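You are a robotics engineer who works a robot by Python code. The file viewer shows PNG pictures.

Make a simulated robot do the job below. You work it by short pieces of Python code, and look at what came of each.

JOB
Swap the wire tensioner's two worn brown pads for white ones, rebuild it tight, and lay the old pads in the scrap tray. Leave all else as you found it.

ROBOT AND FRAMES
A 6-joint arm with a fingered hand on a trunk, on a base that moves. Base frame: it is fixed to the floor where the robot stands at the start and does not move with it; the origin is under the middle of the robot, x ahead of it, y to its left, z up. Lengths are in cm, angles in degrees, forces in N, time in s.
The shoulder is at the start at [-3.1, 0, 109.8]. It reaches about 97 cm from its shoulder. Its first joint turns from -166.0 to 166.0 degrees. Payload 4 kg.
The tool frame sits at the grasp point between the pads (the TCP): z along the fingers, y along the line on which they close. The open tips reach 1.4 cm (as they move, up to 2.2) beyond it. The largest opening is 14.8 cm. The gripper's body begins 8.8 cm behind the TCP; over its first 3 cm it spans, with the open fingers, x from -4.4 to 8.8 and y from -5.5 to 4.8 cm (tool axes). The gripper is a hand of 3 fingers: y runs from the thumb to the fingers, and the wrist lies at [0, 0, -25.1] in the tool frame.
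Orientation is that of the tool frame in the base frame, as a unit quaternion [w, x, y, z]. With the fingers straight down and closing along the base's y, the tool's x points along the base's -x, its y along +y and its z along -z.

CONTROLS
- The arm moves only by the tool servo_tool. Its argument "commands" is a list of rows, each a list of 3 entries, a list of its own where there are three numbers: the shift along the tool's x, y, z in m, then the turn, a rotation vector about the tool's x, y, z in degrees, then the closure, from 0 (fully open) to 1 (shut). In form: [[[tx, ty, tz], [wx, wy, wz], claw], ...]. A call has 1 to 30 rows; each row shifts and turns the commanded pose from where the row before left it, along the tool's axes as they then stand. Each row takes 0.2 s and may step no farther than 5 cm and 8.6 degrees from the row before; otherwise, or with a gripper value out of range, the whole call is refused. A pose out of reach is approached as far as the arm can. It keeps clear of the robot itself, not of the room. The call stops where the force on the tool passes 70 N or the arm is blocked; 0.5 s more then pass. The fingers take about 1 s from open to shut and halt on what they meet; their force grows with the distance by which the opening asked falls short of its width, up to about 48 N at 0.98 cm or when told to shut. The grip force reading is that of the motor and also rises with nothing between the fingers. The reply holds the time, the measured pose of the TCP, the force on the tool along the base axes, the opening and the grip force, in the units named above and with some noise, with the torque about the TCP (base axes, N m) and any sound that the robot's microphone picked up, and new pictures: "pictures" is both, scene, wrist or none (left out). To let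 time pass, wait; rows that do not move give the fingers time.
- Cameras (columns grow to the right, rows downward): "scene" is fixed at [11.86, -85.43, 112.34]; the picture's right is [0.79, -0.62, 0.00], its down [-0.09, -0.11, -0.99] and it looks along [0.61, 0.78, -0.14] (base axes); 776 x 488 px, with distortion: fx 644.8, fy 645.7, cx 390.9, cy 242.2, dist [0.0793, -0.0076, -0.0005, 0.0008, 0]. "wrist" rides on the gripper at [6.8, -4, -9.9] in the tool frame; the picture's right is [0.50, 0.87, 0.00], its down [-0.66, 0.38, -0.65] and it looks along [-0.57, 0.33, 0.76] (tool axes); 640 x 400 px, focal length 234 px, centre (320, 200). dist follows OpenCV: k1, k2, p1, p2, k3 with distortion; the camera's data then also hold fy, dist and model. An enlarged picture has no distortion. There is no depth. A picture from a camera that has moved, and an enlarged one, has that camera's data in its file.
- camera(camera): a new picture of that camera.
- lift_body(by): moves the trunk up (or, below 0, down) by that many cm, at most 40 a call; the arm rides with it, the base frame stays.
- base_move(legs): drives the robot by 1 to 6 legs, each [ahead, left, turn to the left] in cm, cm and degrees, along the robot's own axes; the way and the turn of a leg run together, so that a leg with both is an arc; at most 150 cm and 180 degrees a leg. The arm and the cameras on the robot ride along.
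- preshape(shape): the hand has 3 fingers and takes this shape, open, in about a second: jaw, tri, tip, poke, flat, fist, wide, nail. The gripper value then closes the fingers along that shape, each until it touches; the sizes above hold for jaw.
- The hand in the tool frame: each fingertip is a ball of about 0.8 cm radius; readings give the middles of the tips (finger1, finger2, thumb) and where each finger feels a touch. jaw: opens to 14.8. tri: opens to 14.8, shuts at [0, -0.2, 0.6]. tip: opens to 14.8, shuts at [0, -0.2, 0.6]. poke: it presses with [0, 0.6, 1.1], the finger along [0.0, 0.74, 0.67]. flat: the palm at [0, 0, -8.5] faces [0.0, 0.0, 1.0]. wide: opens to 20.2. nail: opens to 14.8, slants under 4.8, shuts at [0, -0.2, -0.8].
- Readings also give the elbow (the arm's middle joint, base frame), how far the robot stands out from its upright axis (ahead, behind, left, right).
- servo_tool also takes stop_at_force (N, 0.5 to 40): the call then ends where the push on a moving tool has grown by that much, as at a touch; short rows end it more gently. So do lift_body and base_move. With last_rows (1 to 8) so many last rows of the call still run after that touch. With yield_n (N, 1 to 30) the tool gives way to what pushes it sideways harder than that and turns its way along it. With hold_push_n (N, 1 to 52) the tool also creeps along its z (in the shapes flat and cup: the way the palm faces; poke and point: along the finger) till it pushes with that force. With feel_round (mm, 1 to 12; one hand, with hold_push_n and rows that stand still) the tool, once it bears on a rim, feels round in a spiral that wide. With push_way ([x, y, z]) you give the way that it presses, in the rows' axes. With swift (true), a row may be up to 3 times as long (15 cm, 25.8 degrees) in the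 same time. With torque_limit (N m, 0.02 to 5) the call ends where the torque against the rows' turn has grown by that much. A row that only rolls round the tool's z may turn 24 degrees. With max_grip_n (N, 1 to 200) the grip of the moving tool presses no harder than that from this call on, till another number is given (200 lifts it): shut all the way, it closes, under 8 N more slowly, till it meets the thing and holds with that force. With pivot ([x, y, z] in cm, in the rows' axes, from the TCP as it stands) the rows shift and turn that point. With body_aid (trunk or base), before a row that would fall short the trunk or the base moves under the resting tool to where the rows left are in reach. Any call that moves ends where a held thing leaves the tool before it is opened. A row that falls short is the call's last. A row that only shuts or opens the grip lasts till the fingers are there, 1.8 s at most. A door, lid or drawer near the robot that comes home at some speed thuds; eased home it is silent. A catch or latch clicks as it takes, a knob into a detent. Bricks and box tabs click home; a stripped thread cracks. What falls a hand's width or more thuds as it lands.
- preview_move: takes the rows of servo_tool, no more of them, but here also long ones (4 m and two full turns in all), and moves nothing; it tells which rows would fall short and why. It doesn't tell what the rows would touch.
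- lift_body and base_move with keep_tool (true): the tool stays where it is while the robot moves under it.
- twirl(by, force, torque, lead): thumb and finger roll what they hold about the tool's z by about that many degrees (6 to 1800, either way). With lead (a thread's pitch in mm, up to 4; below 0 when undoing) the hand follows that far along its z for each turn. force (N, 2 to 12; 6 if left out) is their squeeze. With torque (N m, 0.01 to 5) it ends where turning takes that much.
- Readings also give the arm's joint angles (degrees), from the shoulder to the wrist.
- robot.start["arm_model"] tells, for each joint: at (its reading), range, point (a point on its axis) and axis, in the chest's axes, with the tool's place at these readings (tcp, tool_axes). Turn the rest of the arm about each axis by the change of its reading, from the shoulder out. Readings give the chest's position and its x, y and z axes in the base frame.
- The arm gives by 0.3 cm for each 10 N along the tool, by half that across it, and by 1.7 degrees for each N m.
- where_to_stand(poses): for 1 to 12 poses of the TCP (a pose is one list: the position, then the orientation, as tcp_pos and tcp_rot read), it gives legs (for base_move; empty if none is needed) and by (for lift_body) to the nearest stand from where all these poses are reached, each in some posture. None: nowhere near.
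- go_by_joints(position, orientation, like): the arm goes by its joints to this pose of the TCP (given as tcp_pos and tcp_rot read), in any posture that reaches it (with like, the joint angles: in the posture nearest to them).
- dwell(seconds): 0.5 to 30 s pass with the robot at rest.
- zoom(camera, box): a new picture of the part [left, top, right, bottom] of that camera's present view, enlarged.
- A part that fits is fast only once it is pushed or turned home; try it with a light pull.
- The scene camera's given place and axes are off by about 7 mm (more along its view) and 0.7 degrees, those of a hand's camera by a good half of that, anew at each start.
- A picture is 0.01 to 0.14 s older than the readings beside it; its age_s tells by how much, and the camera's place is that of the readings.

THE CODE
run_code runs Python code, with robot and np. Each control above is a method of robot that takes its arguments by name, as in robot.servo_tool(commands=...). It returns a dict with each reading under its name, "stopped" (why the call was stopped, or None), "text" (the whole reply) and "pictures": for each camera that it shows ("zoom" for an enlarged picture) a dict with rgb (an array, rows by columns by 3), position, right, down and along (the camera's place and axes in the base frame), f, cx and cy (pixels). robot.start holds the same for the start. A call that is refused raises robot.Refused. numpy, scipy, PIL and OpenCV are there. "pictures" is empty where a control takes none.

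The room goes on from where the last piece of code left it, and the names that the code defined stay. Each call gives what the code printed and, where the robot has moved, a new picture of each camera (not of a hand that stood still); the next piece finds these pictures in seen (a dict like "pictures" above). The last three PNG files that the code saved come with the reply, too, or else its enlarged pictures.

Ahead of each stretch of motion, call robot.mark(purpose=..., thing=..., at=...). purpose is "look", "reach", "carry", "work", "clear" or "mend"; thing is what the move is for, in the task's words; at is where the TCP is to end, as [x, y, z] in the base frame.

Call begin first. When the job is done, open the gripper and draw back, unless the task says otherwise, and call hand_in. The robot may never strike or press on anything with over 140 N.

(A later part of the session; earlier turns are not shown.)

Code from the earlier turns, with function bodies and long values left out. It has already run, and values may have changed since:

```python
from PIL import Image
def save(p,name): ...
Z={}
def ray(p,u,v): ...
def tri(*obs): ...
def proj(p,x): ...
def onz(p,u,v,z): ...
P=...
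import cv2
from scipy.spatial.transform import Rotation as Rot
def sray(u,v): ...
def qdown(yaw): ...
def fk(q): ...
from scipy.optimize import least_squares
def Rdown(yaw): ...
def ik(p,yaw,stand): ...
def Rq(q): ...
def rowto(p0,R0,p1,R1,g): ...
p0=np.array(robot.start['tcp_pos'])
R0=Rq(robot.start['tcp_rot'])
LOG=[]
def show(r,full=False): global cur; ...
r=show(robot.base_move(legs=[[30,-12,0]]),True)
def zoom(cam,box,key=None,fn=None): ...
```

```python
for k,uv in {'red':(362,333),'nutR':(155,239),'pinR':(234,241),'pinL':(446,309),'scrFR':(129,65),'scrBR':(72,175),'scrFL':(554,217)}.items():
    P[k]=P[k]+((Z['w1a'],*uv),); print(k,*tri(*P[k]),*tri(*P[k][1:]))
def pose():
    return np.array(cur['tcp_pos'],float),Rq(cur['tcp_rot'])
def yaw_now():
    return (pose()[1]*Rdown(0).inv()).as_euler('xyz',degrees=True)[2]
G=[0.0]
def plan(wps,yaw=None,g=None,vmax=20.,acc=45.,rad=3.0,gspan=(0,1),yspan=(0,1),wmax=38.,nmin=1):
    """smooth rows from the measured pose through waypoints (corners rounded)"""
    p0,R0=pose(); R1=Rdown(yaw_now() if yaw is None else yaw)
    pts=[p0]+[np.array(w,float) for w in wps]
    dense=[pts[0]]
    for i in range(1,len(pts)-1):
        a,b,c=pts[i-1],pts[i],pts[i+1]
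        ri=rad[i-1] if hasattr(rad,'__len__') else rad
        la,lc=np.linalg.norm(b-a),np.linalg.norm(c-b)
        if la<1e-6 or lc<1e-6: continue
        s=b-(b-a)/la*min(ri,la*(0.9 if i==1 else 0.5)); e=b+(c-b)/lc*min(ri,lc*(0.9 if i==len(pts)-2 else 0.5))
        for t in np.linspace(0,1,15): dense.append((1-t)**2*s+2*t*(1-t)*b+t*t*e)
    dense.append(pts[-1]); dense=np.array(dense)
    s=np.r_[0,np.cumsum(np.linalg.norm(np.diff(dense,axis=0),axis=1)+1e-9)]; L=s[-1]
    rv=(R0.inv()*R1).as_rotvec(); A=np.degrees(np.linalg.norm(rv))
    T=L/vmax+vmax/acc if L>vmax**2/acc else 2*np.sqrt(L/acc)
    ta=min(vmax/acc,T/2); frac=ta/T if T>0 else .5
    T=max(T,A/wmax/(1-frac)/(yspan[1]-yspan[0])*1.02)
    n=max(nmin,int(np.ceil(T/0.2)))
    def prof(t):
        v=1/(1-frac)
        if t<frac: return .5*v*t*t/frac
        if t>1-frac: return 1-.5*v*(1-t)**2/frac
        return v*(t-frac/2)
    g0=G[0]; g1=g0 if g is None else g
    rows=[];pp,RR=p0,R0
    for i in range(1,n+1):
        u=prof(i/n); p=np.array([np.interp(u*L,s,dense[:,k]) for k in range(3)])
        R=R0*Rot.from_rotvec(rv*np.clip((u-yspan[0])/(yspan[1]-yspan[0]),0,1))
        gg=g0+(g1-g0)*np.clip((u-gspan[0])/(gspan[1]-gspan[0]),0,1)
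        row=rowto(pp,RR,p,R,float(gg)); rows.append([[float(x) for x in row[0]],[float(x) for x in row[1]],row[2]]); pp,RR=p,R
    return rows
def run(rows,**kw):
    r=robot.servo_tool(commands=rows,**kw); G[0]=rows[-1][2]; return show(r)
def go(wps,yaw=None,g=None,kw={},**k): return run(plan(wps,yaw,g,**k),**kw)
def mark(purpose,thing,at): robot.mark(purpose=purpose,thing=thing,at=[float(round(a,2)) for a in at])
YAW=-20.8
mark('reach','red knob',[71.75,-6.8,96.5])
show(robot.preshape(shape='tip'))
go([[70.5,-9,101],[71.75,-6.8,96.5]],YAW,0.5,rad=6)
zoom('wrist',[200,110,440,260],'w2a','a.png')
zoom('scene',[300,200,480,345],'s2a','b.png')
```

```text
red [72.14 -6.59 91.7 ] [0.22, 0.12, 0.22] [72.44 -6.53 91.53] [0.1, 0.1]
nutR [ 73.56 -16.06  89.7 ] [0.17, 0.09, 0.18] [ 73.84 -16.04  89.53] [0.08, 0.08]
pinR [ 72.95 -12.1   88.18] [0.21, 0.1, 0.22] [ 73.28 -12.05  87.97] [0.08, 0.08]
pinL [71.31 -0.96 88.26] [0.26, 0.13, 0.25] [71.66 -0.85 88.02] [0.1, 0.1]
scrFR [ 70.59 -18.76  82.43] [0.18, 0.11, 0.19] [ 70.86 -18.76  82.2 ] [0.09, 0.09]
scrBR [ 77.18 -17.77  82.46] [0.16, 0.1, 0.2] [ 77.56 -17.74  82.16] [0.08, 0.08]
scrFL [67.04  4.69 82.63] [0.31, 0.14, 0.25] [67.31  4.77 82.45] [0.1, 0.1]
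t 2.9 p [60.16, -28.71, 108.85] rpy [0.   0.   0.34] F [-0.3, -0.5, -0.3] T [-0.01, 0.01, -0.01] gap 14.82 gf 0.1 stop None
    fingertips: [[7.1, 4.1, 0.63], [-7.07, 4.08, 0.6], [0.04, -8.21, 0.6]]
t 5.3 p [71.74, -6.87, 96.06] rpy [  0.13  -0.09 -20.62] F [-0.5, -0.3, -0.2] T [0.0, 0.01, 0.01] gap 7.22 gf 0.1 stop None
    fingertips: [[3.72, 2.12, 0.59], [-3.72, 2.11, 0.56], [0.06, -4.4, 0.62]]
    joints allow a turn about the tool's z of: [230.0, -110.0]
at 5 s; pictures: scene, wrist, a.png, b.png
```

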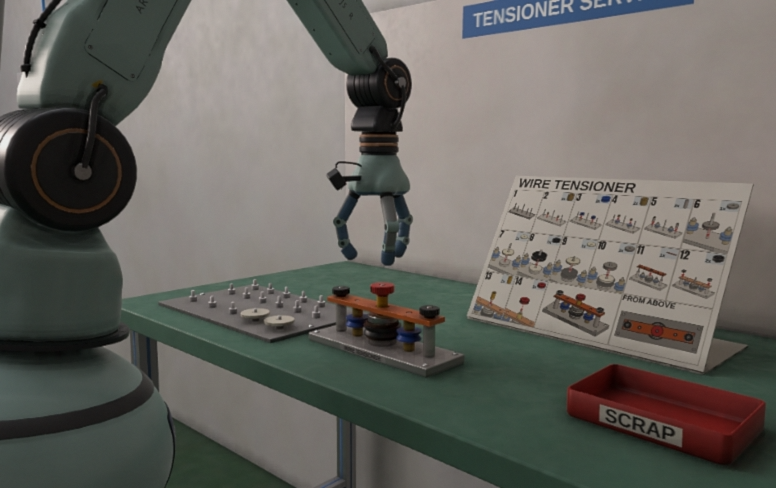

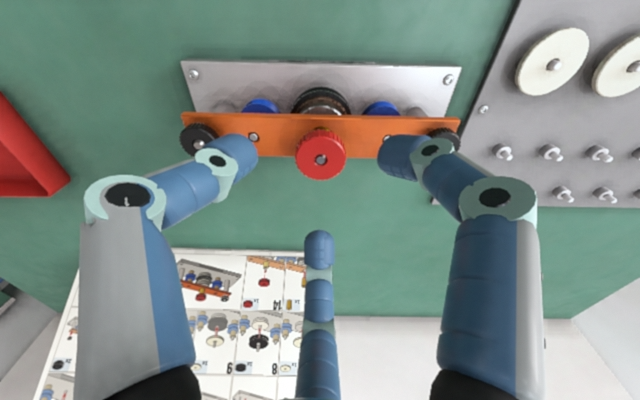

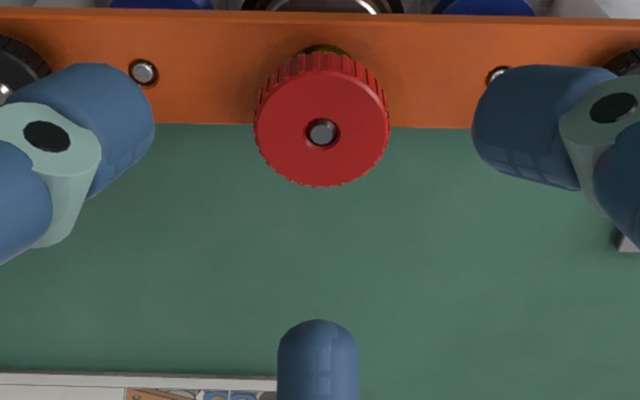

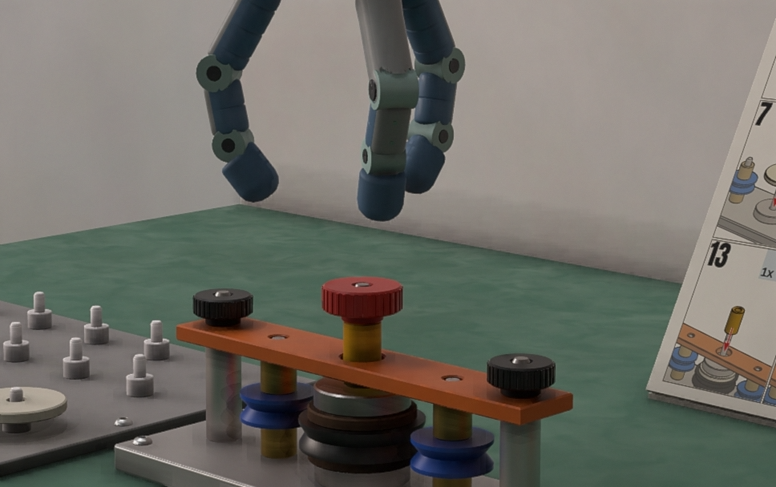

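```python
r=robot.camera(camera='wrist'); print(r['text']); print(r.keys())
print(LOG[-1]['text'])
zoom('wrist',[170,45,330,145+30],'w2b','a.png')
zoom('wrist',[330,45,500,175],'w2c','b.png')
zoom('wrist',[470,10,640,220],'w2d','c.png')
for k in ('w2a','w2b','w2c','w2d'): print({a:(v if a!='rgb' else v.shape) for a,v in Z[k].items()})
```

```text
taken
dict_keys(['stopped', 'text', 'taken', 'pictures'])
time: 5.3
tcp_pos: [71.74, -6.87, 96.06]
tcp_rot: [0.001, 0.179, 0.984, 0.001]
contact_force: [-0.5, -0.3, -0.2]
torque: [0.0, 0.01, 0.01]
finger_gap: 7.22
grasp_force: 0.1
shape: tip
fingertips: [[3.72, 2.12, 0.59], [-3.72, 2.11, 0.56], [0.06, -4.4, 0.62]]
joint angles: [-6.4, 13.8, 0.0, 112.1, -1.2, 45.3, -61.9]
elbow: [44.73, -10.59, 142.95]
joints allow a turn about the tool's z of: [230.0, -110.0]
trunk travel left (down, up): [-25.0, 6.7]
robot x, y, heading: [29.92, -11.72, 0.4]
stands out: [49.5, 29.3, 34.7, 26.0]
chest position: [23.93, -11.99, 110.32]
chest axes: [[0.988, 0.0059, -0.1542], [-0.006, 1.0, 0.0], [0.1542, 0.0009, 0.988]]
{'position': array([ 63.9 ,  -8.2 , 106.02]), 'right': array([-0.16,  0.99,  0.  ]), 'down': array([0.75, 0.12, 0.65]), 'along': array([ 0.64,  0.11, -0.76]), 'f': 625.2, 'cx': 320.0, 'cy': 240.0, 'age_s': 0.041, 'rgb': (400, 640, 3), 'tcp': array([71.74, -6.87, 96.06]), 'q': array([0.  , 0.18, 0.98, 0.  ]), 'cam': 'wrist'}
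{'position': array([ 63.9 ,  -8.2 , 106.02]), 'right': array([-0.16,  0.99,  0.  ]), 'down': array([0.75, 0.12, 0.65]), 'along': array([ 0.64,  0.11, -0.76]), 'f': 721.4, 'cx': 535.4, 'cy': 476.9, 'age_s': 0.041, 'rgb': (400, 640, 3), 'tcp': array([71.74, -6.87, 96.06]), 'q': array([0.  , 0.18, 0.98, 0.  ]), 'cam': 'wrist'}
{'position': array([ 63.9 ,  -8.2 , 106.02]), 'right': array([-0.16,  0.99,  0.  ]), 'down': array([0.75, 0.12, 0.65]), 'along': array([ 0.64,  0.11, -0.76]), 'f': 721.4, 'cx': 27.7, 'cy': 476.9, 'age_s': 0.041, 'rgb': (400, 640, 3), 'tcp': array([71.74, -6.87, 96.06]), 'q': array([0.  , 0.18, 0.98, 0.  ]), 'cam': 'wrist'}
{'position': array([ 63.9 ,  -8.2 , 106.02]), 'right': array([-0.16,  0.99,  0.  ]), 'down': array([0.75, 0.12, 0.65]), 'along': array([ 0.64,  0.11, -0.76]), 'f': 446.6, 'cx': 30.5, 'cy': 361.9, 'age_s': 0.041, 'rgb': (400, 640, 3), 'tcp': array([71.74, -6.87, 96.06]), 'q': array([0.  , 0.18, 0.98, 0.  ]), 'cam': 'wrist'}
at 5 s; pictures: a.png, b.png, c.png
```

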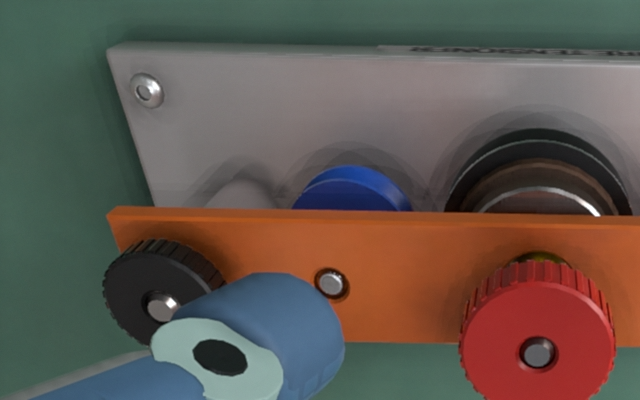

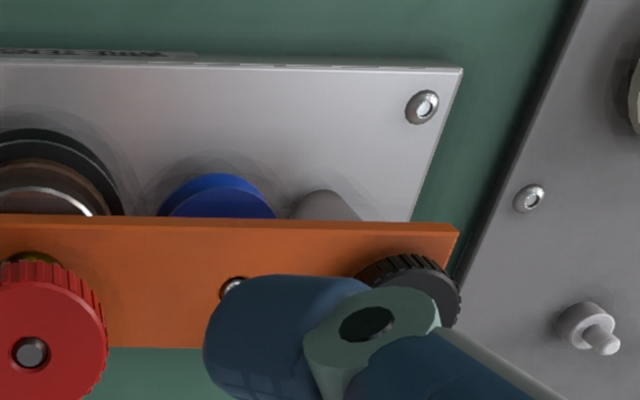

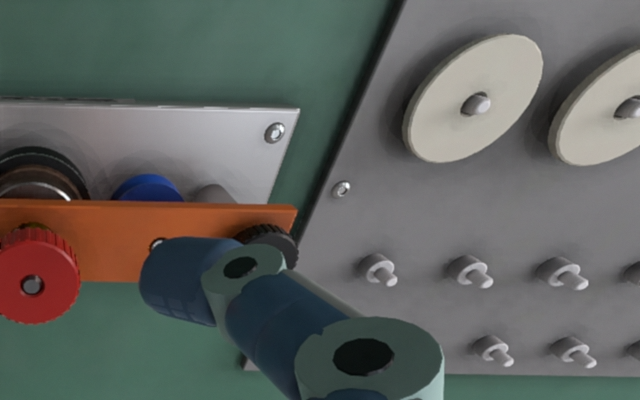

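```python
OBS=[]
def ob(key,**pts):
    for n,uv in pts.items(): OBS.append((key,n,float(uv[0]),float(uv[1])))
for k in ('s0a','s0b','s0c','s0d'): Z[k]['cam']='scene'
ob('s0a',red=(356,62),nutR=(556,158),nutL=(180,73),pinR=(468,181),pinL=(249,128),scrFR=(541,398),scrBR=(664,352),scrFL=(77,258),bscr=(53,234))
ob('w0a',red=(283,341),nutR=(91,264),pinR=(184,253),pinL=(403,299),scrFR=(97,91),scrBR=(82,168),scrFL=(538,198),bscr=(598,236))
ob('w1a',red=(362,333),nutR=(155,239),nutL=(527,355),pinR=(234,241),pinL=(446,309),scrFR=(129,65),scrBR=(72,175),scrFL=(554,217),bscr=(586,273),q1=(600,369))
ob('s0b',pad1=(500,266),pad2=(405,238),p3=(318,212),p4=(238,188),p5=(165,167),q1=(643,227),q2=(569,208),q3=(499,189),q4=(433,172),q5=(371,156),q6=(313,140),r1=(662,187),r2=(592,170),r3=(526,154),r4=(464,139),r5=(404,125),bscr=(624,302))
ob('w0b',pad1=(139,149),pad2=(242,174),p3=(339,198),p4=(431,220),p5=(518,241),q1=(90,224),q2=(164,240),q3=(235,256),q4=(303,272),q5=(370,286),q6=(434,300),bscr=(62,149))
ob('w2b',red=(538,353),pinR=(331,283),nutR=(162,307),scrFR=(144,90))
ob('w2c',scrFL=(425,106),bscr=(532,198),q1=(610,346))
ob('w2d',pad1=(483,104),q2=(487,282),q3=(582,284),r1=(508,361),r2=(590,362))
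ob('w0b',r1=(53,264),r2=(125,279),r3=(193,294),r4=(259,308),r5=(323,321),r6=(386,334))
CAL={'wrist':np.zeros(6),'scene':np.zeros(6)}
def corr(p,cal=None):
    c=(cal or CAL)[p['cam']]
    B=np.array([p['right'],p['down'],p['along']],float).T
    B2=B@Rot.from_rotvec(np.radians(c[3:])).as_matrix()
    q=dict(p);q['position']=np.array(p['position'])+B@c[:3];q['right'],q['down'],q['along']=B2.T
    return q
# the far row in s0b holds six pegs, the first hidden by the bridge
OBS=[(k,{'r1':'r2','r2':'r3','r3':'r4','r4':'r5','r5':'r6'}.get(n,n) if k=='s0b' else n,u,v) for k,n,u,v in OBS]
def bundle(extra=None,verbose=True):
    names=sorted({n for k,n,u,v in OBS if sum(1 for o in OBS if o[1]==n)>=2})
    X0=np.array([tri(*[(corr(Z[k]),u,v) for k,m,u,v in OBS if m==n])[0] for n in names])
    keys=sorted({o[0] for o in OBS if Z[o[0]]['cam']=='wrist'})
    grp={k:tuple(np.round(Z[k]['tcp'],0)) for k in keys}; gs=sorted(set(grp.values()))
    def unpack(x):
        cal={'wrist':x[:6],'scene':x[6:12]};X=dict(zip(names,x[12:12+3*len(names)].reshape(-1,3)));D=dict(zip(gs,x[12+3*len(names):].reshape(-1,6)));return cal,X,D
    def f(x):
        cal,X,D=unpack(x);res=[]
        cams={}
        for k in {o[0] for o in OBS}:
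            c=corr(Z[k],cal)
            if k in grp:
                d=D[grp[k]];Rr=Rot.from_rotvec(np.radians(d[3:]))
                c['position']=c['position']+d[:3]
                for a in('right','down','along'): c[a]=Rr.apply(c[a])
            cams[k]=c
        for k,n,u,v in OBS:
            if n in X: res+=list((proj(cams[k],X[n])-[u,v])/1.2)
        res+=list(x[:3]/.3)+list(x[3:6]/.3)+list(x[6:9]/.7)+list(x[9:12]/.5)
        for g,d in D.items(): res+=list(d[:3]/(0.15 if g[0]<40 else .04))+list(d[3:]/(0.12 if g[0]<40 else .06))
        for grpn in (['scrFR','scrBR','scrFL'],['nutR','nutL'],['pinR','pinL'],[n for n in names if n[0] in 'pqr' and n[1:].isdigit() or n[:3]=='pad']):
            zz=np.array([X[n][2] for n in grpn if n in X]);res+=list((zz-zz.mean())/.03)
        if extra: res+=extra(cal,X)
        return np.array(res)
    s=least_squares(f,np.r_[CAL['wrist'],CAL['scene'],X0.ravel(),np.zeros(6*len(gs))],loss='soft_l1',f_scale=2)
    cal,X,D=unpack(s.x);CAL.update(cal)
    cov=np.linalg.pinv(s.jac.T@s.jac);sd=np.sqrt(np.diag(cov))
    if verbose:
        print('cost',s.cost,len(s.fun));print(cal,sd[:12]);print(D)
        for i,n in enumerate(names): print(n,X[n],sd[12+3*i:15+3*i])
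    return X
X=bundle()
```

```text
cost 546.9440451498785 202
{'wrist': array([-0.14, -0.19, -0.09,  0.4 , -0.34, -0.11]), 'scene': array([-0.02, -0.28, -0.17, -0.51,  0.38, -0.13])} [0.24 0.26 0.26 0.15 0.14 0.17 0.36 0.34 0.39 0.12 0.19 0.14]
{(np.float64(30.0), np.float64(-17.0), np.float64(109.0)): array([-0.03,  0.06,  0.  ,  0.15, -0.07,  0.06]), (np.float64(60.0), np.float64(-29.0), np.float64(109.0)): array([ 0.01, -0.01, -0.02, -0.03, -0.  , -0.04]), (np.float64(72.0), np.float64(-7.0), np.float64(96.0)): array([-0.01,  0.01,  0.02, -0.01,  0.03,  0.02])}
bscr [69.45  9.71 81.31] [0.26 0.29 0.31]
nutL [71.08  2.67 89.14] [0.25 0.28 0.3 ]
nutR [ 73.82 -16.47  89.13] [0.22 0.22 0.3 ]
p3 [62.51 26.43 83.31] [0.31 0.37 0.31]
p4 [61.48 33.53 83.31] [0.32 0.41 0.31]
p5 [60.48 40.58 83.3 ] [0.34 0.46 0.31]
pad1 [64.56 12.13 83.31] [0.27 0.3  0.31]
pad2 [63.52 19.29 83.31] [0.29 0.34 0.31]
pinL [71.63 -1.26 87.58] [0.24 0.26 0.3 ]
pinR [ 73.22 -12.51  87.59] [0.22 0.23 0.3 ]
q1 [73.3  14.2  83.31] [0.27 0.3  0.31]
q2 [72.48 19.7  83.3 ] [0.28 0.33 0.31]
q3 [71.7  25.22 83.31] [0.29 0.35 0.31]
q4 [70.94 30.8  83.31] [0.32 0.4  0.31]
q5 [70.11 36.32 83.31] [0.33 0.43 0.31]
q6 [69.36 41.87 83.31] [0.35 0.46 0.31]
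r1 [78.83 16.61 83.31] [0.4  1.37 0.31]
r2 [78.39 20.76 83.31] [0.29 0.35 0.31]
r3 [77.58 26.09 83.31] [0.31 0.37 0.31]
r4 [76.8  31.61 83.31] [0.32 0.4  0.31]
r5 [76.02 37.1  83.31] [0.34 0.43 0.32]
r6 [75.21 42.7  83.3 ] [0.36 0.47 0.32]
red [72.43 -6.93 91.08] [0.23 0.24 0.3 ]
scrBR [ 77.45 -18.28  81.88] [0.22 0.22 0.31]
scrFL [67.33  4.4  81.88] [0.25 0.27 0.31]
scrFR [ 70.78 -19.27  81.88] [0.22 0.22 0.31]
at 5 s; pictures: none, as the robot has not moved
```

```python
for k,n,u,v in OBS:
    if n[0]=='r' and n!='red': print(k,n,onz(corr(Z[k]),u,v,83.3))
OBS=[(k,{'r1':'r2','r2':'r3'}.get(n,n) if k=='w2d' else n,u,v) for k,n,u,v in OBS]
X=bundle()
```

```text
s0b r2 [78.49 20.78 83.3 ]
s0b r3 [77.68 26.26 83.3 ]
s0b r4 [76.86 31.73 83.3 ]
s0b r5 [76.05 37.16 83.3 ]
s0b r6 [75.16 42.57 83.3 ]
w2d r1 [77.53 25.85 83.3 ]
w2d r2 [76.71 31.26 83.3 ]
w0b r1 [78.82 14.57 83.3 ]
w0b r2 [78.02 20.1  83.3 ]
w0b r3 [77.33 25.6  83.3 ]
w0b r4 [76.57 31.08 83.3 ]
w0b r5 [75.74 36.53 83.3 ]
w0b r6 [74.91 42.1  83.3 ]
cost 269.5007936637644 199
{'wrist': array([-0.12, -0.2 , -0.11,  0.42, -0.38, -0.12]), 'scene': array([ 0.1 , -0.26, -0.08, -0.51,  0.31, -0.13])} [0.24 0.26 0.27 0.15 0.14 0.17 0.36 0.34 0.39 0.12 0.19 0.14]
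{(np.float64(30.0), np.float64(-17.0), np.float64(109.0)): array([-0.02,  0.07,  0.02,  0.14, -0.05,  0.08]), (np.float64(60.0), np.float64(-29.0), np.float64(109.0)): array([ 0.01, -0.01, -0.02, -0.02, -0.  , -0.03]), (np.float64(72.0), np.float64(-7.0), np.float64(96.0)): array([-0.01,  0.01,  0.02, -0.02,  0.03,  0.01])}
bscr [69.44  9.71 81.29] [0.26 0.29 0.31]
nutL [71.06  2.66 89.12] [0.25 0.28 0.3 ]
nutR [ 73.81 -16.48  89.12] [0.22 0.22 0.3 ]
p3 [62.47 26.39 83.29] [0.31 0.37 0.32]
p4 [61.43 33.48 83.3 ] [0.32 0.41 0.32]
p5 [60.42 40.52 83.29] [0.34 0.46 0.32]
pad1 [64.54 12.13 83.29] [0.27 0.3  0.31]
pad2 [63.48 19.26 83.29] [0.29 0.34 0.31]
pinL [71.62 -1.27 87.57] [0.24 0.26 0.31]
pinR [ 73.21 -12.52  87.57] [0.22 0.23 0.3 ]
q1 [73.28 14.19 83.29] [0.27 0.3  0.31]
q2 [72.46 19.68 83.29] [0.28 0.33 0.32]
q3 [71.68 25.19 83.29] [0.29 0.35 0.32]
q4 [70.87 30.75 83.3 ] [0.32 0.39 0.32]
q5 [70.04 36.25 83.3 ] [0.33 0.42 0.32]
q6 [69.28 41.8  83.3 ] [0.35 0.46 0.32]
r2 [78.31 20.7  83.3 ] [0.29 0.35 0.32]
r3 [77.49 26.19 83.31] [0.3  0.37 0.32]
r4 [76.73 31.55 83.3 ] [0.32 0.4  0.32]
r5 [75.93 37.04 83.3 ] [0.34 0.43 0.32]
r6 [75.12 42.62 83.29] [0.35 0.46 0.32]
red [72.43 -6.92 91.06] [0.23 0.24 0.3 ]
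scrBR [ 77.42 -18.29  81.87] [0.23 0.22 0.31]
scrFL [67.31  4.4  81.87] [0.25 0.27 0.31]
scrFR [ 70.76 -19.28  81.87] [0.22 0.22 0.31]
at 5 s; pictures: none, as the robot has not moved
```

```python
OBS=[(k,{'r2':'r3','r3':'r4'}.get(n,n) if k=='w2d' else n,u,v) for k,n,u,v in OBS]
X=bundle()
# overlay finger tip balls
from PIL import ImageDraw
def circ(c,r,n=60):
    t=np.linspace(0,2*np.pi,n);return np.c_[c[0]+r*np.cos(t),c[1]+r*np.sin(t),np.full(n,c[2])]
def overlay(p,fn,circles=(),balls=(),pts=(),scale=2):
    c=corr(p);im=Image.fromarray(np.asarray(p['rgb']).astype(np.uint8));im=im.resize((im.width*scale,im.height*scale),Image.BICUBIC);d=ImageDraw.Draw(im)
    for cc,r in circles: d.line([tuple((proj(c,x)+.5)*scale) for x in circ(cc,r)],fill=(0,255,0),width=1)
    for cc,r in balls:
        v=np.array(cc)-c['position'];v/=np.linalg.norm(v);a=np.cross(v,[0,0,1.]);a/=np.linalg.norm(a);b=np.cross(v,a)
        d.line([tuple((proj(c,np.array(cc)+r*(a*np.cos(t)+b*np.sin(t)))+.5)*scale) for t in np.linspace(0,6.3,40)],fill=(255,255,0),width=1)
    for x in pts:
        u,v=(proj(c,x)+.5)*scale;d.line([u-6,v,u+6,v],fill=(255,0,255));d.line([u,v-6,u,v+6],fill=(255,0,255))
    im.save(fn)
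def tips():
    p,R=pose();return p+R.apply(np.array(cur['fingertips'],float))
overlay(Z['w2a'],'a.png',balls=[(t,.8) for t in tips()],circles=[(X['red'],1.95)])
overlay(Z['s2a'],'b.png',balls=[(t,.8) for t in tips()],circles=[(X['red'],1.95)])
```

```text
cost 11.558597154056311 199
{'wrist': array([-0.18, -0.25, -0.11,  0.37, -0.29, -0.13]), 'scene': array([-0.02, -0.39, -0.31, -0.58,  0.38, -0.1 ])} [0.24 0.27 0.27 0.14 0.14 0.17 0.36 0.35 0.39 0.12 0.19 0.14]
{(np.float64(30.0), np.float64(-17.0), np.float64(109.0)): array([-0.01,  0.12,  0.02,  0.05, -0.02,  0.01]), (np.float64(60.0), np.float64(-29.0), np.float64(109.0)): array([ 0.01, -0.02, -0.03, -0.05, -0.  , -0.04]), (np.float64(72.0), np.float64(-7.0), np.float64(96.0)): array([-0.01,  0.01,  0.02,  0.02,  0.01,  0.04])}
bscr [69.42  9.72 81.25] [0.26 0.29 0.32]
nutL [71.05  2.66 89.09] [0.25 0.29 0.31]
nutR [ 73.81 -16.5   89.09] [0.22 0.22 0.31]
p3 [62.44 26.37 83.26] [0.31 0.37 0.32]
p4 [61.41 33.45 83.26] [0.33 0.41 0.32]
p5 [60.39 40.48 83.26] [0.35 0.46 0.32]
pad1 [64.51 12.13 83.26] [0.27 0.3  0.32]
pad2 [63.45 19.23 83.26] [0.3  0.34 0.32]
pinL [71.6  -1.28 87.54] [0.25 0.26 0.31]
pinR [ 73.21 -12.53  87.55] [0.22 0.23 0.31]
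q1 [73.27 14.22 83.26] [0.27 0.31 0.32]
q2 [72.44 19.71 83.26] [0.29 0.33 0.32]
q3 [71.65 25.22 83.26] [0.3  0.36 0.32]
q4 [70.85 30.72 83.26] [0.32 0.4  0.32]
q5 [70.03 36.22 83.26] [0.34 0.43 0.32]
q6 [69.27 41.76 83.26] [0.35 0.46 0.32]
r2 [78.27 20.51 83.26] [0.3  0.35 0.32]
r3 [77.48 25.98 83.26] [0.3  0.36 0.32]
r4 [76.68 31.45 83.26] [0.32 0.39 0.32]
r5 [75.92 37.   83.26] [0.34 0.43 0.32]
r6 [75.1  42.58 83.25] [0.36 0.47 0.32]
red [72.42 -6.94 91.04] [0.23 0.24 0.31]
scrBR [ 77.44 -18.3   81.82] [0.23 0.23 0.32]
scrFL [67.3   4.4  81.83] [0.25 0.28 0.32]
scrFR [ 70.77 -19.29  81.83] [0.22 0.23 0.31]
at 5 s; pictures: a.png, b.png
```

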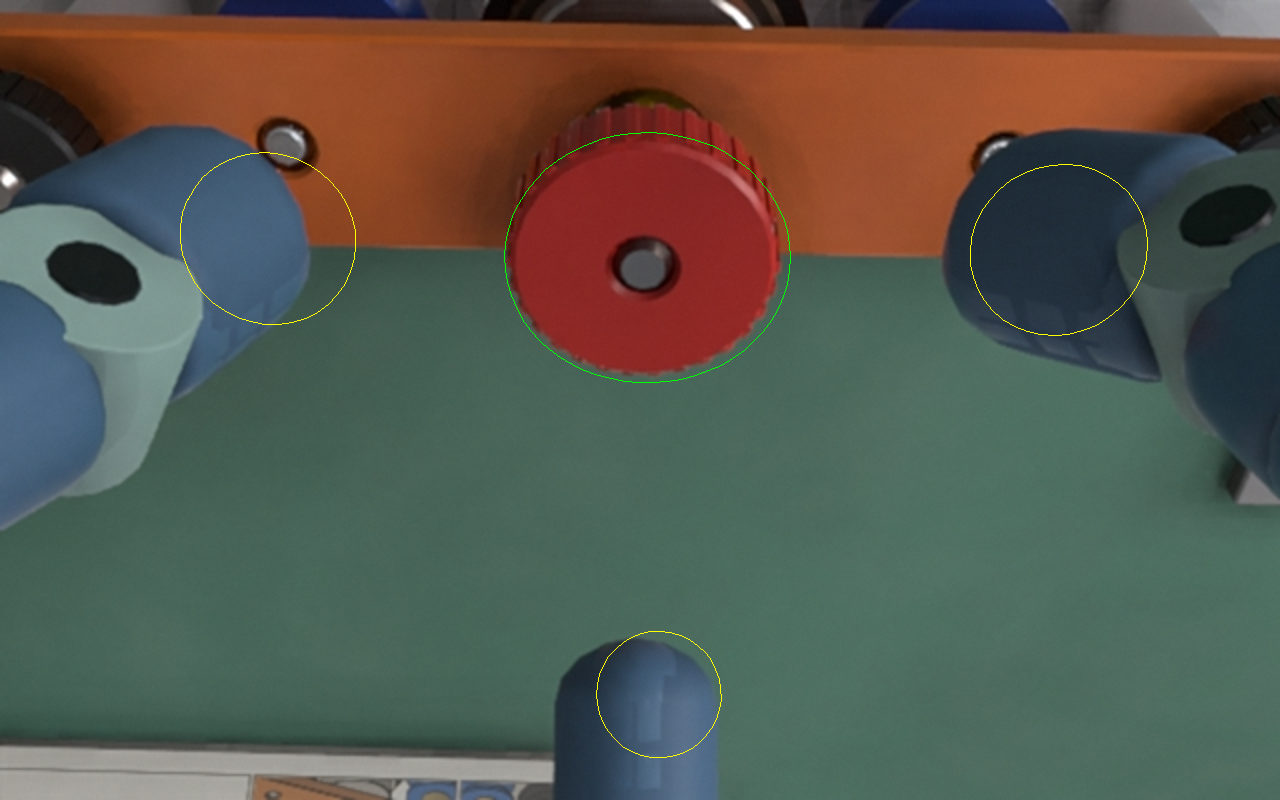

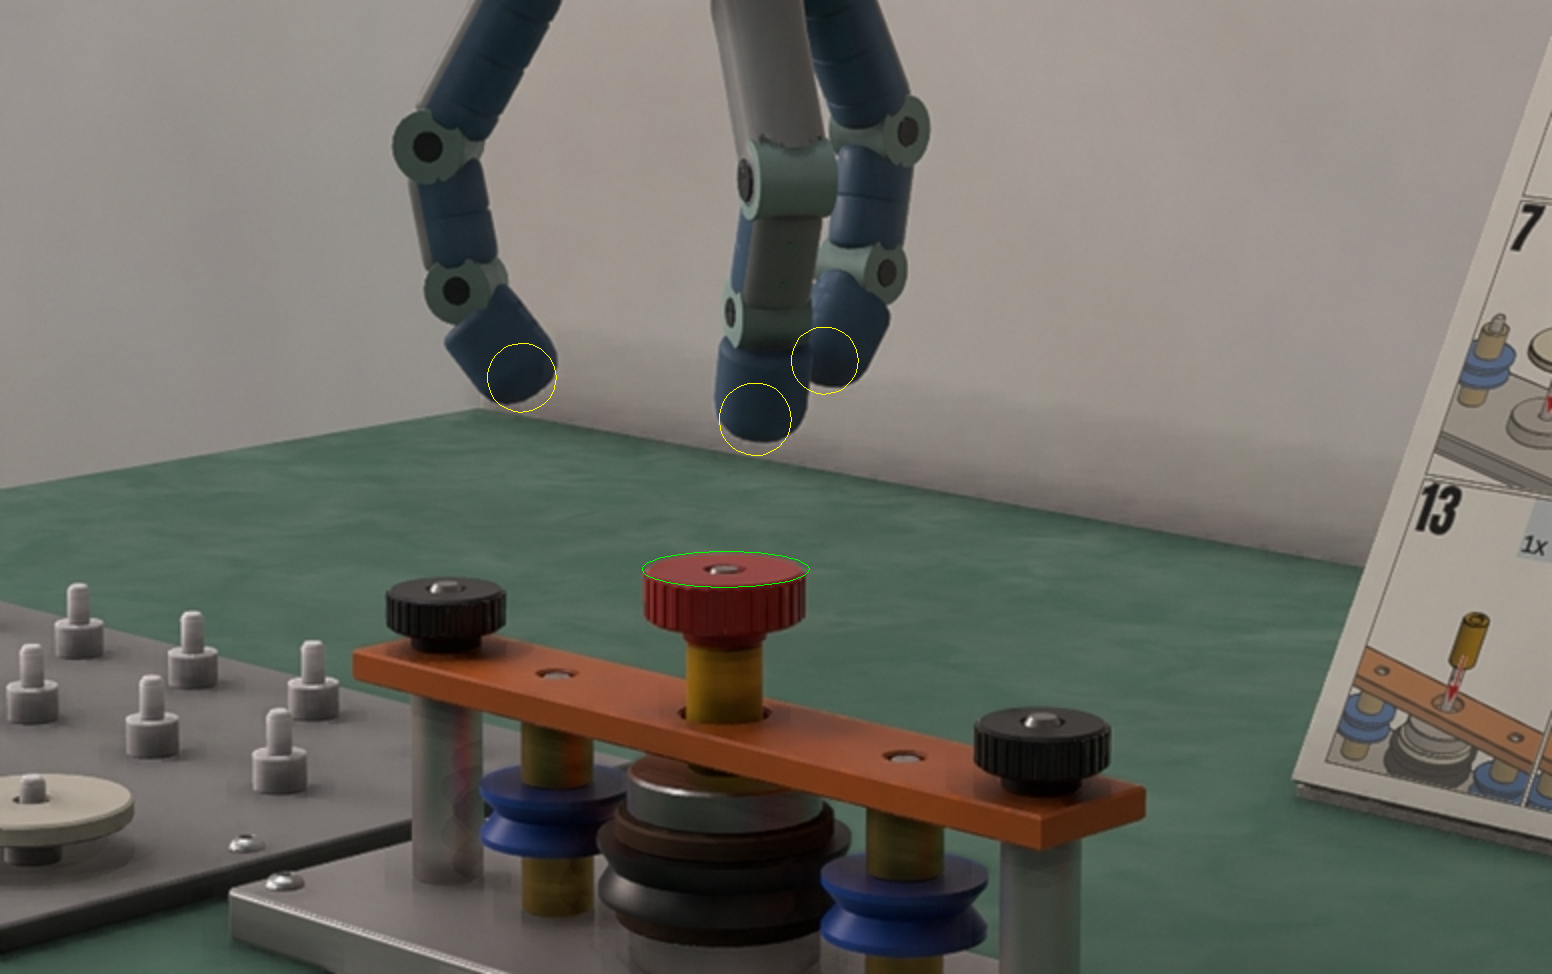

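```python
def rz(p,xy,u,v):
    c=corr(p);o,d=ray(c,u,v);n=np.r_[np.array(xy[:2])-o[:2],0];n/=np.linalg.norm(n)
    t=((np.r_[xy[:2],0]-o)@n)/(d@n);x=o+t*d;s=np.array([n[1],-n[0],0])
    return round(float((x-np.r_[xy[:2],0])@s),2),round(float(x[2]),2)
def grid(p,fn,xy,z0,z1,R=3.5,scale=4):
    """resample the picture on the upright plane through an axis, with a cm grid"""
    c=corr(p);o=c['position'];n=np.r_[np.array(xy[:2])-o[:2],0];n/=np.linalg.norm(n);s=np.array([n[1],-n[0],0])
    k=90;rs=np.arange(-R,R,1/k);zs=np.arange(z1,z0,-1/k)
    RR,ZZ=np.meshgrid(rs,zs);Pw=np.r_[xy[:2],0]+RR[...,None]*s+ZZ[...,None]*np.array([0,0,1.])-o
    dz=Pw@c['along'];U=c['cx']+c['f']*(Pw@c['right'])/dz;V=c['cy']+c['f']*(Pw@c['down'])/dz
    im=cv2.remap(np.asarray(p['rgb']).astype(np.uint8),U.astype(np.float32),V.astype(np.float32),cv2.INTER_CUBIC)
    im=(255*(im/255.)**.65).astype(np.uint8)
    im=Image.fromarray(im);d=ImageDraw.Draw(im)
    for z in np.arange(np.ceil(z0*2)/2,z1,.5):
        y=(z1-z)*k
        for r in np.arange(-np.floor(R),R,.5): d.line([(r+R)*k-2,y,(r+R)*k+2,y],fill=(0,255,0) if r else (255,0,255));d.line([(r+R)*k,y-2,(r+R)*k,y+2],fill=(0,255,0) if r else (255,0,255))
        d.text((2,y-5),'%.1f'%z,fill=(255,255,0))
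    if fn: im.save(fn)
    return im
def hcat(ims,fn):
    W=sum(i.width for i in ims);H=max(i.height for i in ims);o=Image.new('RGB',(W,H));x=0
    for i in ims:o.paste(i,(x,0));x+=i.width
    o.save(fn)
hcat([grid(Z['s0c'],None,X['red'],80.5,92),grid(Z['s0a'],None,X['nutR'],80.5,92,R=3)],'a.png')
p=zoom('scene',[225,285,335,350],'s2b')
hcat([grid(p,None,X['pad1'],79.5,85),grid(p,None,X['q1'],79.5,85,R=2)],'b.png')
```

```text
at 5 s; pictures: a.png, b.png
```

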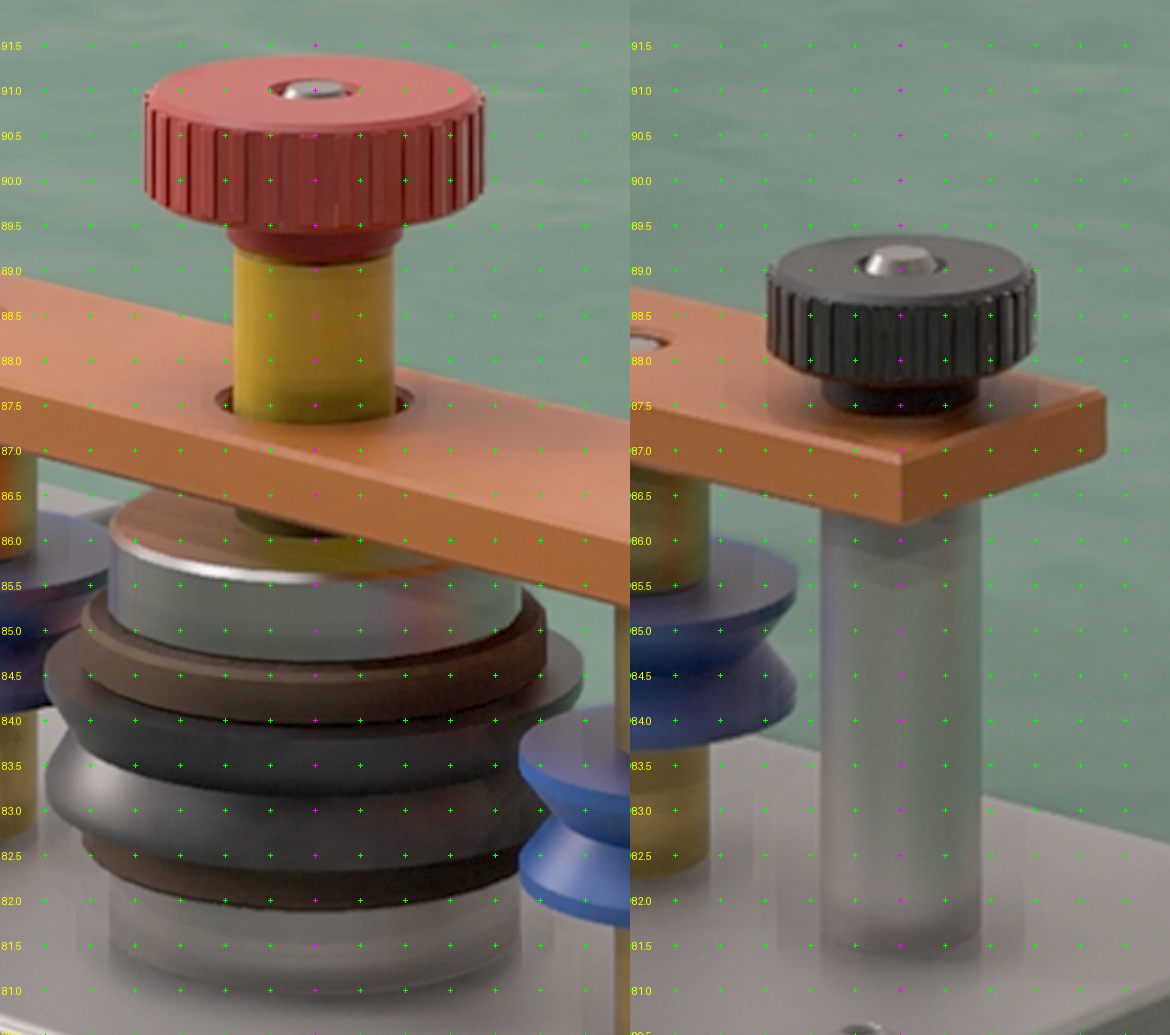

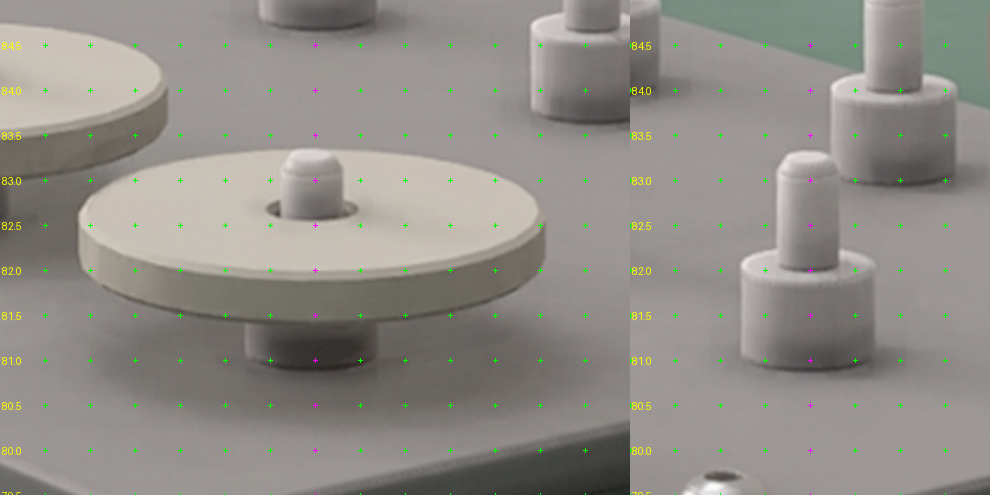

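```python
def gfor(gap): return float(np.clip(1-gap/14.6,0,1))
def still(g,n=1): return [[[0.,0.,0.],[0.,0.,0.],float(g)]]*n
def center():
    T=tips();A=2*(T[1:,:2]-T[0,:2]);b=(T[1:,:2]**2).sum(1)-(T[0,:2]**2).sum()
    c=np.linalg.solve(A,b);return np.r_[c,T[:,2].mean()],float(np.linalg.norm(T[0,:2]-c))
mark('reach','red knob',[72.42,-6.7,91.0])
go([[72.42,-6.7,93.5],[72.42,-6.7,91.0]],YAW,gfor(5.4),rad=2,acc=25)
zoom('wrist',[240,130,400,230],'w3','a.png')
print(center())
```

```text
t 6.6 p [72.35, -6.71, 91.49] rpy [  0.11   0.02 -21.09] F [0.6, 0.6, -0.1] T [-0.04, 0.01, 0.0] gap 5.38 gf 0.0 stop None
    fingertips: [[2.97, 1.75, 0.65], [-2.96, 1.82, 0.52], [-0.04, -3.48, 0.63]]
    joints allow a turn about the tool's z of: [230.0, -110.0]
(array([72.36, -6.73, 90.89]), 3.467539690718852)
at 7 s; pictures: scene, wrist, a.png
```

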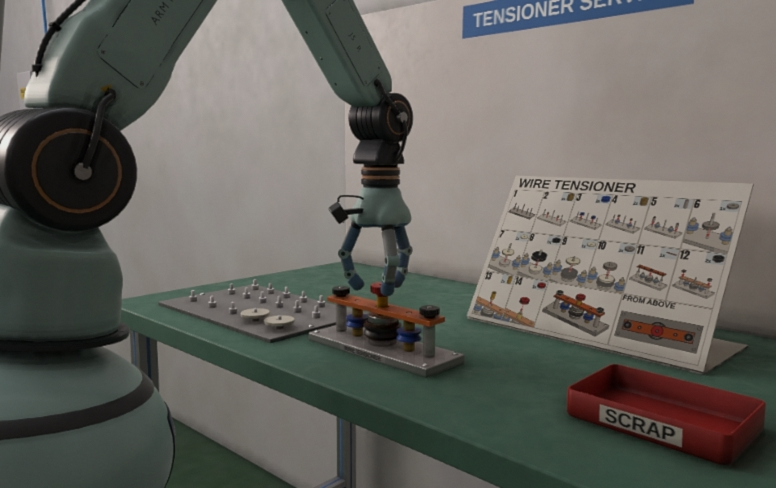

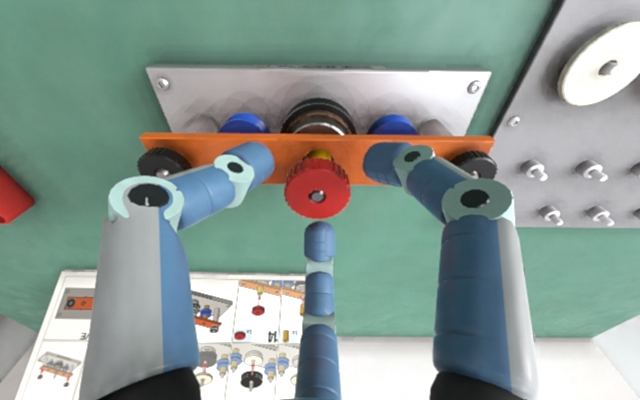

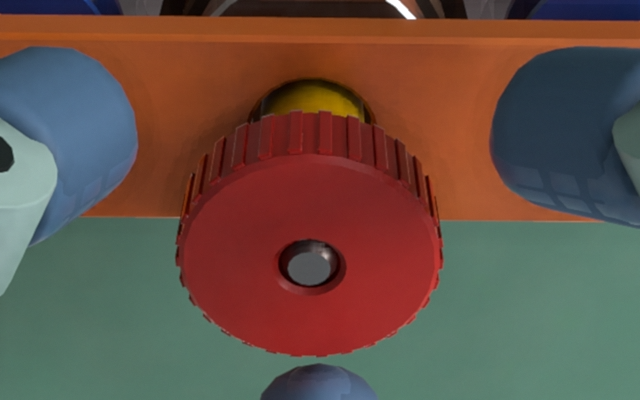

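```python
CMD=[np.array([72.38,-6.68,91.47]),pose()[1]]
CMD[1]=Rdown(-21.0)
_pose=pose
def sync():
    CMD[0],CMD[1]=_pose()
def plan(wps,yaw=None,g=None,vmax=20.,acc=45.,rad=3.0,gspan=(0,1),yspan=(0,1),wmax=38.,nmin=1):
    p0,R0=CMD
    if yaw is None: yaw=(R0*Rdown(0).inv()).as_euler('xyz',degrees=True)[2]
    R1=Rdown(yaw)
    pts=[p0]+[np.array(w,float) for w in wps]
    dense=[pts[0]]
    for i in range(1,len(pts)-1):
        a,b,c=pts[i-1],pts[i],pts[i+1]
        ri=rad[i-1] if hasattr(rad,'__len__') else rad
        la,lc=np.linalg.norm(b-a),np.linalg.norm(c-b)
        if la<1e-6 or lc<1e-6: continue
        s=b-(b-a)/la*min(ri,la*(0.9 if i==1 else 0.5)); e=b+(c-b)/lc*min(ri,lc*(0.9 if i==len(pts)-2 else 0.5))
        for t in np.linspace(0,1,15): dense.append((1-t)**2*s+2*t*(1-t)*b+t*t*e)
    dense.append(pts[-1]); dense=np.array(dense)
    s=np.r_[0,np.cumsum(np.linalg.norm(np.diff(dense,axis=0),axis=1)+1e-9)]; L=s[-1]
    rv=(R0.inv()*R1).as_rotvec(); A=np.degrees(np.linalg.norm(rv))
    T=L/vmax+vmax/acc if L>vmax**2/acc else 2*np.sqrt(L/acc)
    ta=min(vmax/acc,T/2); frac=ta/T if T>0 else .5
    T=max(T,A/wmax/(1-frac)/(yspan[1]-yspan[0])*1.02)
    n=max(nmin,int(np.ceil(T/0.2)))
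    def prof(t):
        v=1/(1-frac)
        if t<frac: return .5*v*t*t/frac
        if t>1-frac: return 1-.5*v*(1-t)**2/frac
        return v*(t-frac/2)
    g0=G[0]; g1=g0 if g is None else g
    rows=[];pp,RR=p0,R0
    for i in range(1,n+1):
        u=prof(i/n); p=np.array([np.interp(u*L,s,dense[:,k]) for k in range(3)])
        R=R0*Rot.from_rotvec(rv*np.clip((u-yspan[0])/(yspan[1]-yspan[0]),0,1))
        gg=g0+(g1-g0)*np.clip((u-gspan[0])/(gspan[1]-gspan[0]),0,1)
        row=rowto(pp,RR,p,R,float(gg)); rows.append([[float(x) for x in row[0]],[float(x) for x in row[1]],row[2]]); pp,RR=p,R
    return rows
def run(rows,**kw):
    r=robot.servo_tool(commands=rows,**kw); G[0]=rows[-1][2]; show(r)
    if r['stopped'] or 'hold_push_n' in kw or 'yield_n' in kw: sync()
    else:
        for t,w,g in rows:
            CMD[0]=CMD[0]+CMD[1].apply(np.array(t)*100);CMD[1]=CMD[1]*Rot.from_rotvec(np.radians(w))
        print('    meas-cmd',pose()[0]-CMD[0])
    return r
print(onz(corr(Z['w3']),309,268,X['red'][2]))
run(plan([[72.4,-6.72,90.85]],YAW,nmin=2)+still(1.0),max_grip_n=6)
print(center())
zoom('wrist',[240,130,400,230],'w4','a.png')
zoom('scene',[320,245,449,326],'s4','b.png')
```

```text
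[72.4  -6.91 91.04]
t 8.9 p [72.37, -6.71, 90.79] rpy [ -0.15   0.2  -20.73] F [-0.4, 1.1, 0.5] T [0.01, -0.01, 0.02] gap 3.15 gf 3.9 stop None
    fingertips: [[1.85, 1.05, 0.6], [-2.35, 1.29, 0.59], [0.11, -2.31, 0.61]]
    touch: [[1.4, 0.84, 0.56], [-1.82, 1.01, 0.55], [-0.19, -1.71, 0.62]]
    joints allow a turn about the tool's z of: [230.0, -110.0]
    meas-cmd [-0.03  0.01 -0.06]
(array([72.68, -6.78, 90.19]), 2.388439583154487)
at 9 s; pictures: scene, wrist, a.png, b.png
```

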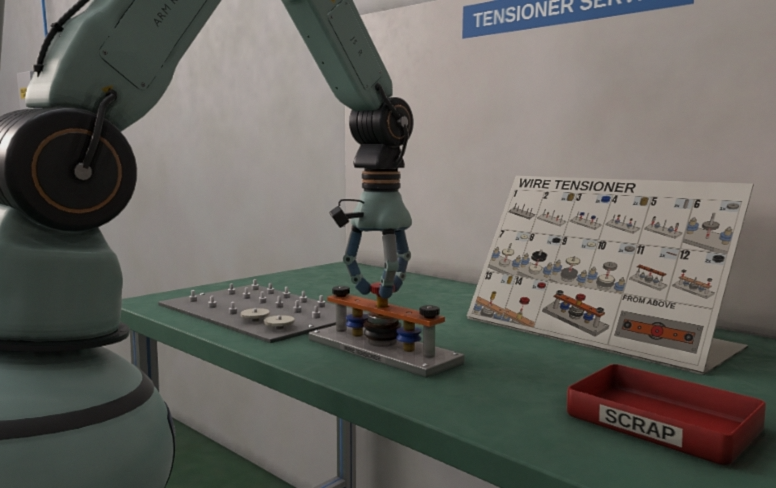

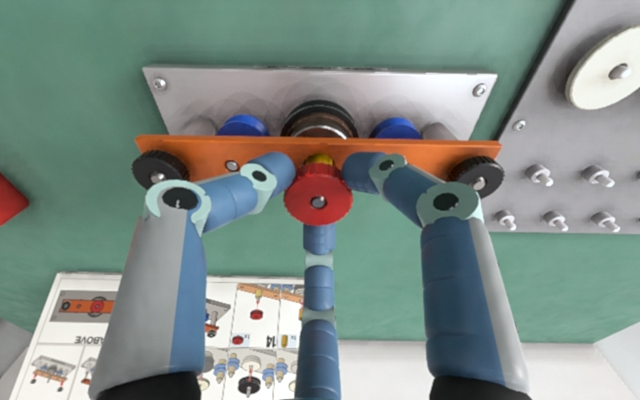

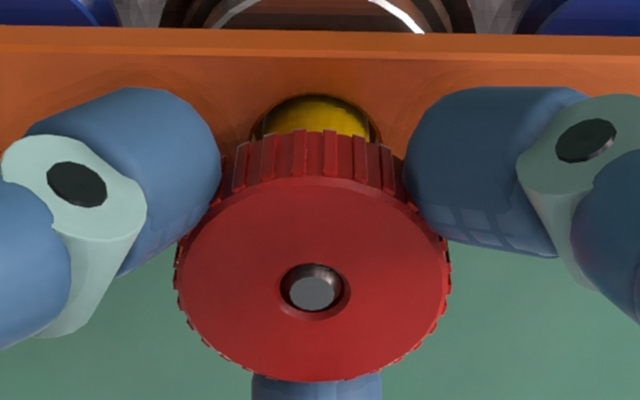

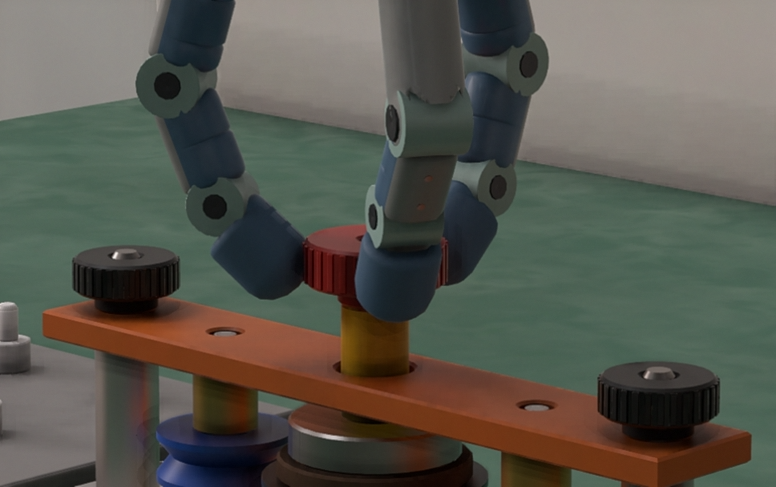

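```python
mark('work','red knob',[72.68,-6.78,90.9])
run(plan([[72.70,-6.79,90.9]],YAW,nmin=2)+still(1.0),max_grip_n=15)
print(center())
def roll(deg,n=1,g=None): return [[[0.,0.,0.],[0.,0.,float(deg)/n],float(G[0] if g is None else g)]]*n
for i in range(3):
    run(roll(-3))
print(center())
zoom('wrist',[240,130,400,230],'w5','a.png')
```

```text
t 9.9 p [72.3, -6.69, 90.74] rpy [ -0.19   0.43 -20.62] F [-5.0, 3.4, -1.8] T [0.07, 0.01, 0.02] gap 3.22 gf 14.9 stop None
    fingertips: [[1.99, 1.08, 0.66], [-2.09, 1.22, 0.52], [0.06, -2.2, 0.44]]
    touch: [[1.59, 0.97, 0.56], [-1.75, 1.18, 0.54], [0.1, -1.54, 0.47]]
    joints allow a turn about the tool's z of: [230.0, -110.0]
    meas-cmd [-0.4   0.1  -0.16]
(array([72.41, -6.63, 90.2 ]), 2.298627134986088)
t 10.6 p [72.32, -6.65, 90.74] rpy [ -0.28   0.3  -18.06] F [-5.6, 1.4, 0.0] T [0.03, 0.05, 0.01] gap 3.2 gf 15.0 stop None
    fingertips: [[1.99, 1.08, 0.66], [-2.23, 1.23, 0.49], [0.06, -2.2, 0.44]]
    touch: [[1.44, 0.97, 0.59], [-1.65, 1.07, 0.51], [0.05, -1.72, 0.47]]
    joints allow a turn about the tool's z of: [230.0, -100.0]
    meas-cmd [-0.38  0.14 -0.16]
t 11.2 p [72.34, -6.67, 90.75] rpy [  0.15   0.6  -14.82] F [-5.7, 0.2, 0.5] T [0.03, 0.05, -0.03] gap 3.17 gf 15.1 stop None
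    fingertips: [[1.91, 1.21, 0.56], [-2.04, 1.24, 0.6], [0.06, -2.2, 0.44]]
    touch: [[1.41, 1.1, 0.57], [-1.76, 1.02, 0.6], [0.01, -1.77, 0.54]]
    joints allow a turn about the tool's z of: [240.0, -100.0]
    meas-cmd [-0.36  0.12 -0.15]
t 11.7 p [72.34, -6.69, 90.75] rpy [ -0.26   0.32 -11.93] F [-5.1, 1.0, 0.2] T [0.03, 0.04, 0.01] gap 3.17 gf 15.5 stop None
    fingertips: [[1.91, 1.21, 0.56], [-2.04, 1.24, 0.6], [0.06, -2.2, 0.44]]
    touch: [[1.44, 1.12, 0.63], [-1.75, 1.05, 0.56], [0.11, -1.63, 0.53]]
    joints allow a turn about the tool's z of: [240.0, -100.0]
    meas-cmd [-0.36  0.1  -0.15]
(array([72.42, -6.63, 90.22]), 2.2829591639803186)
at 12 s; pictures: scene, wrist, a.png
```

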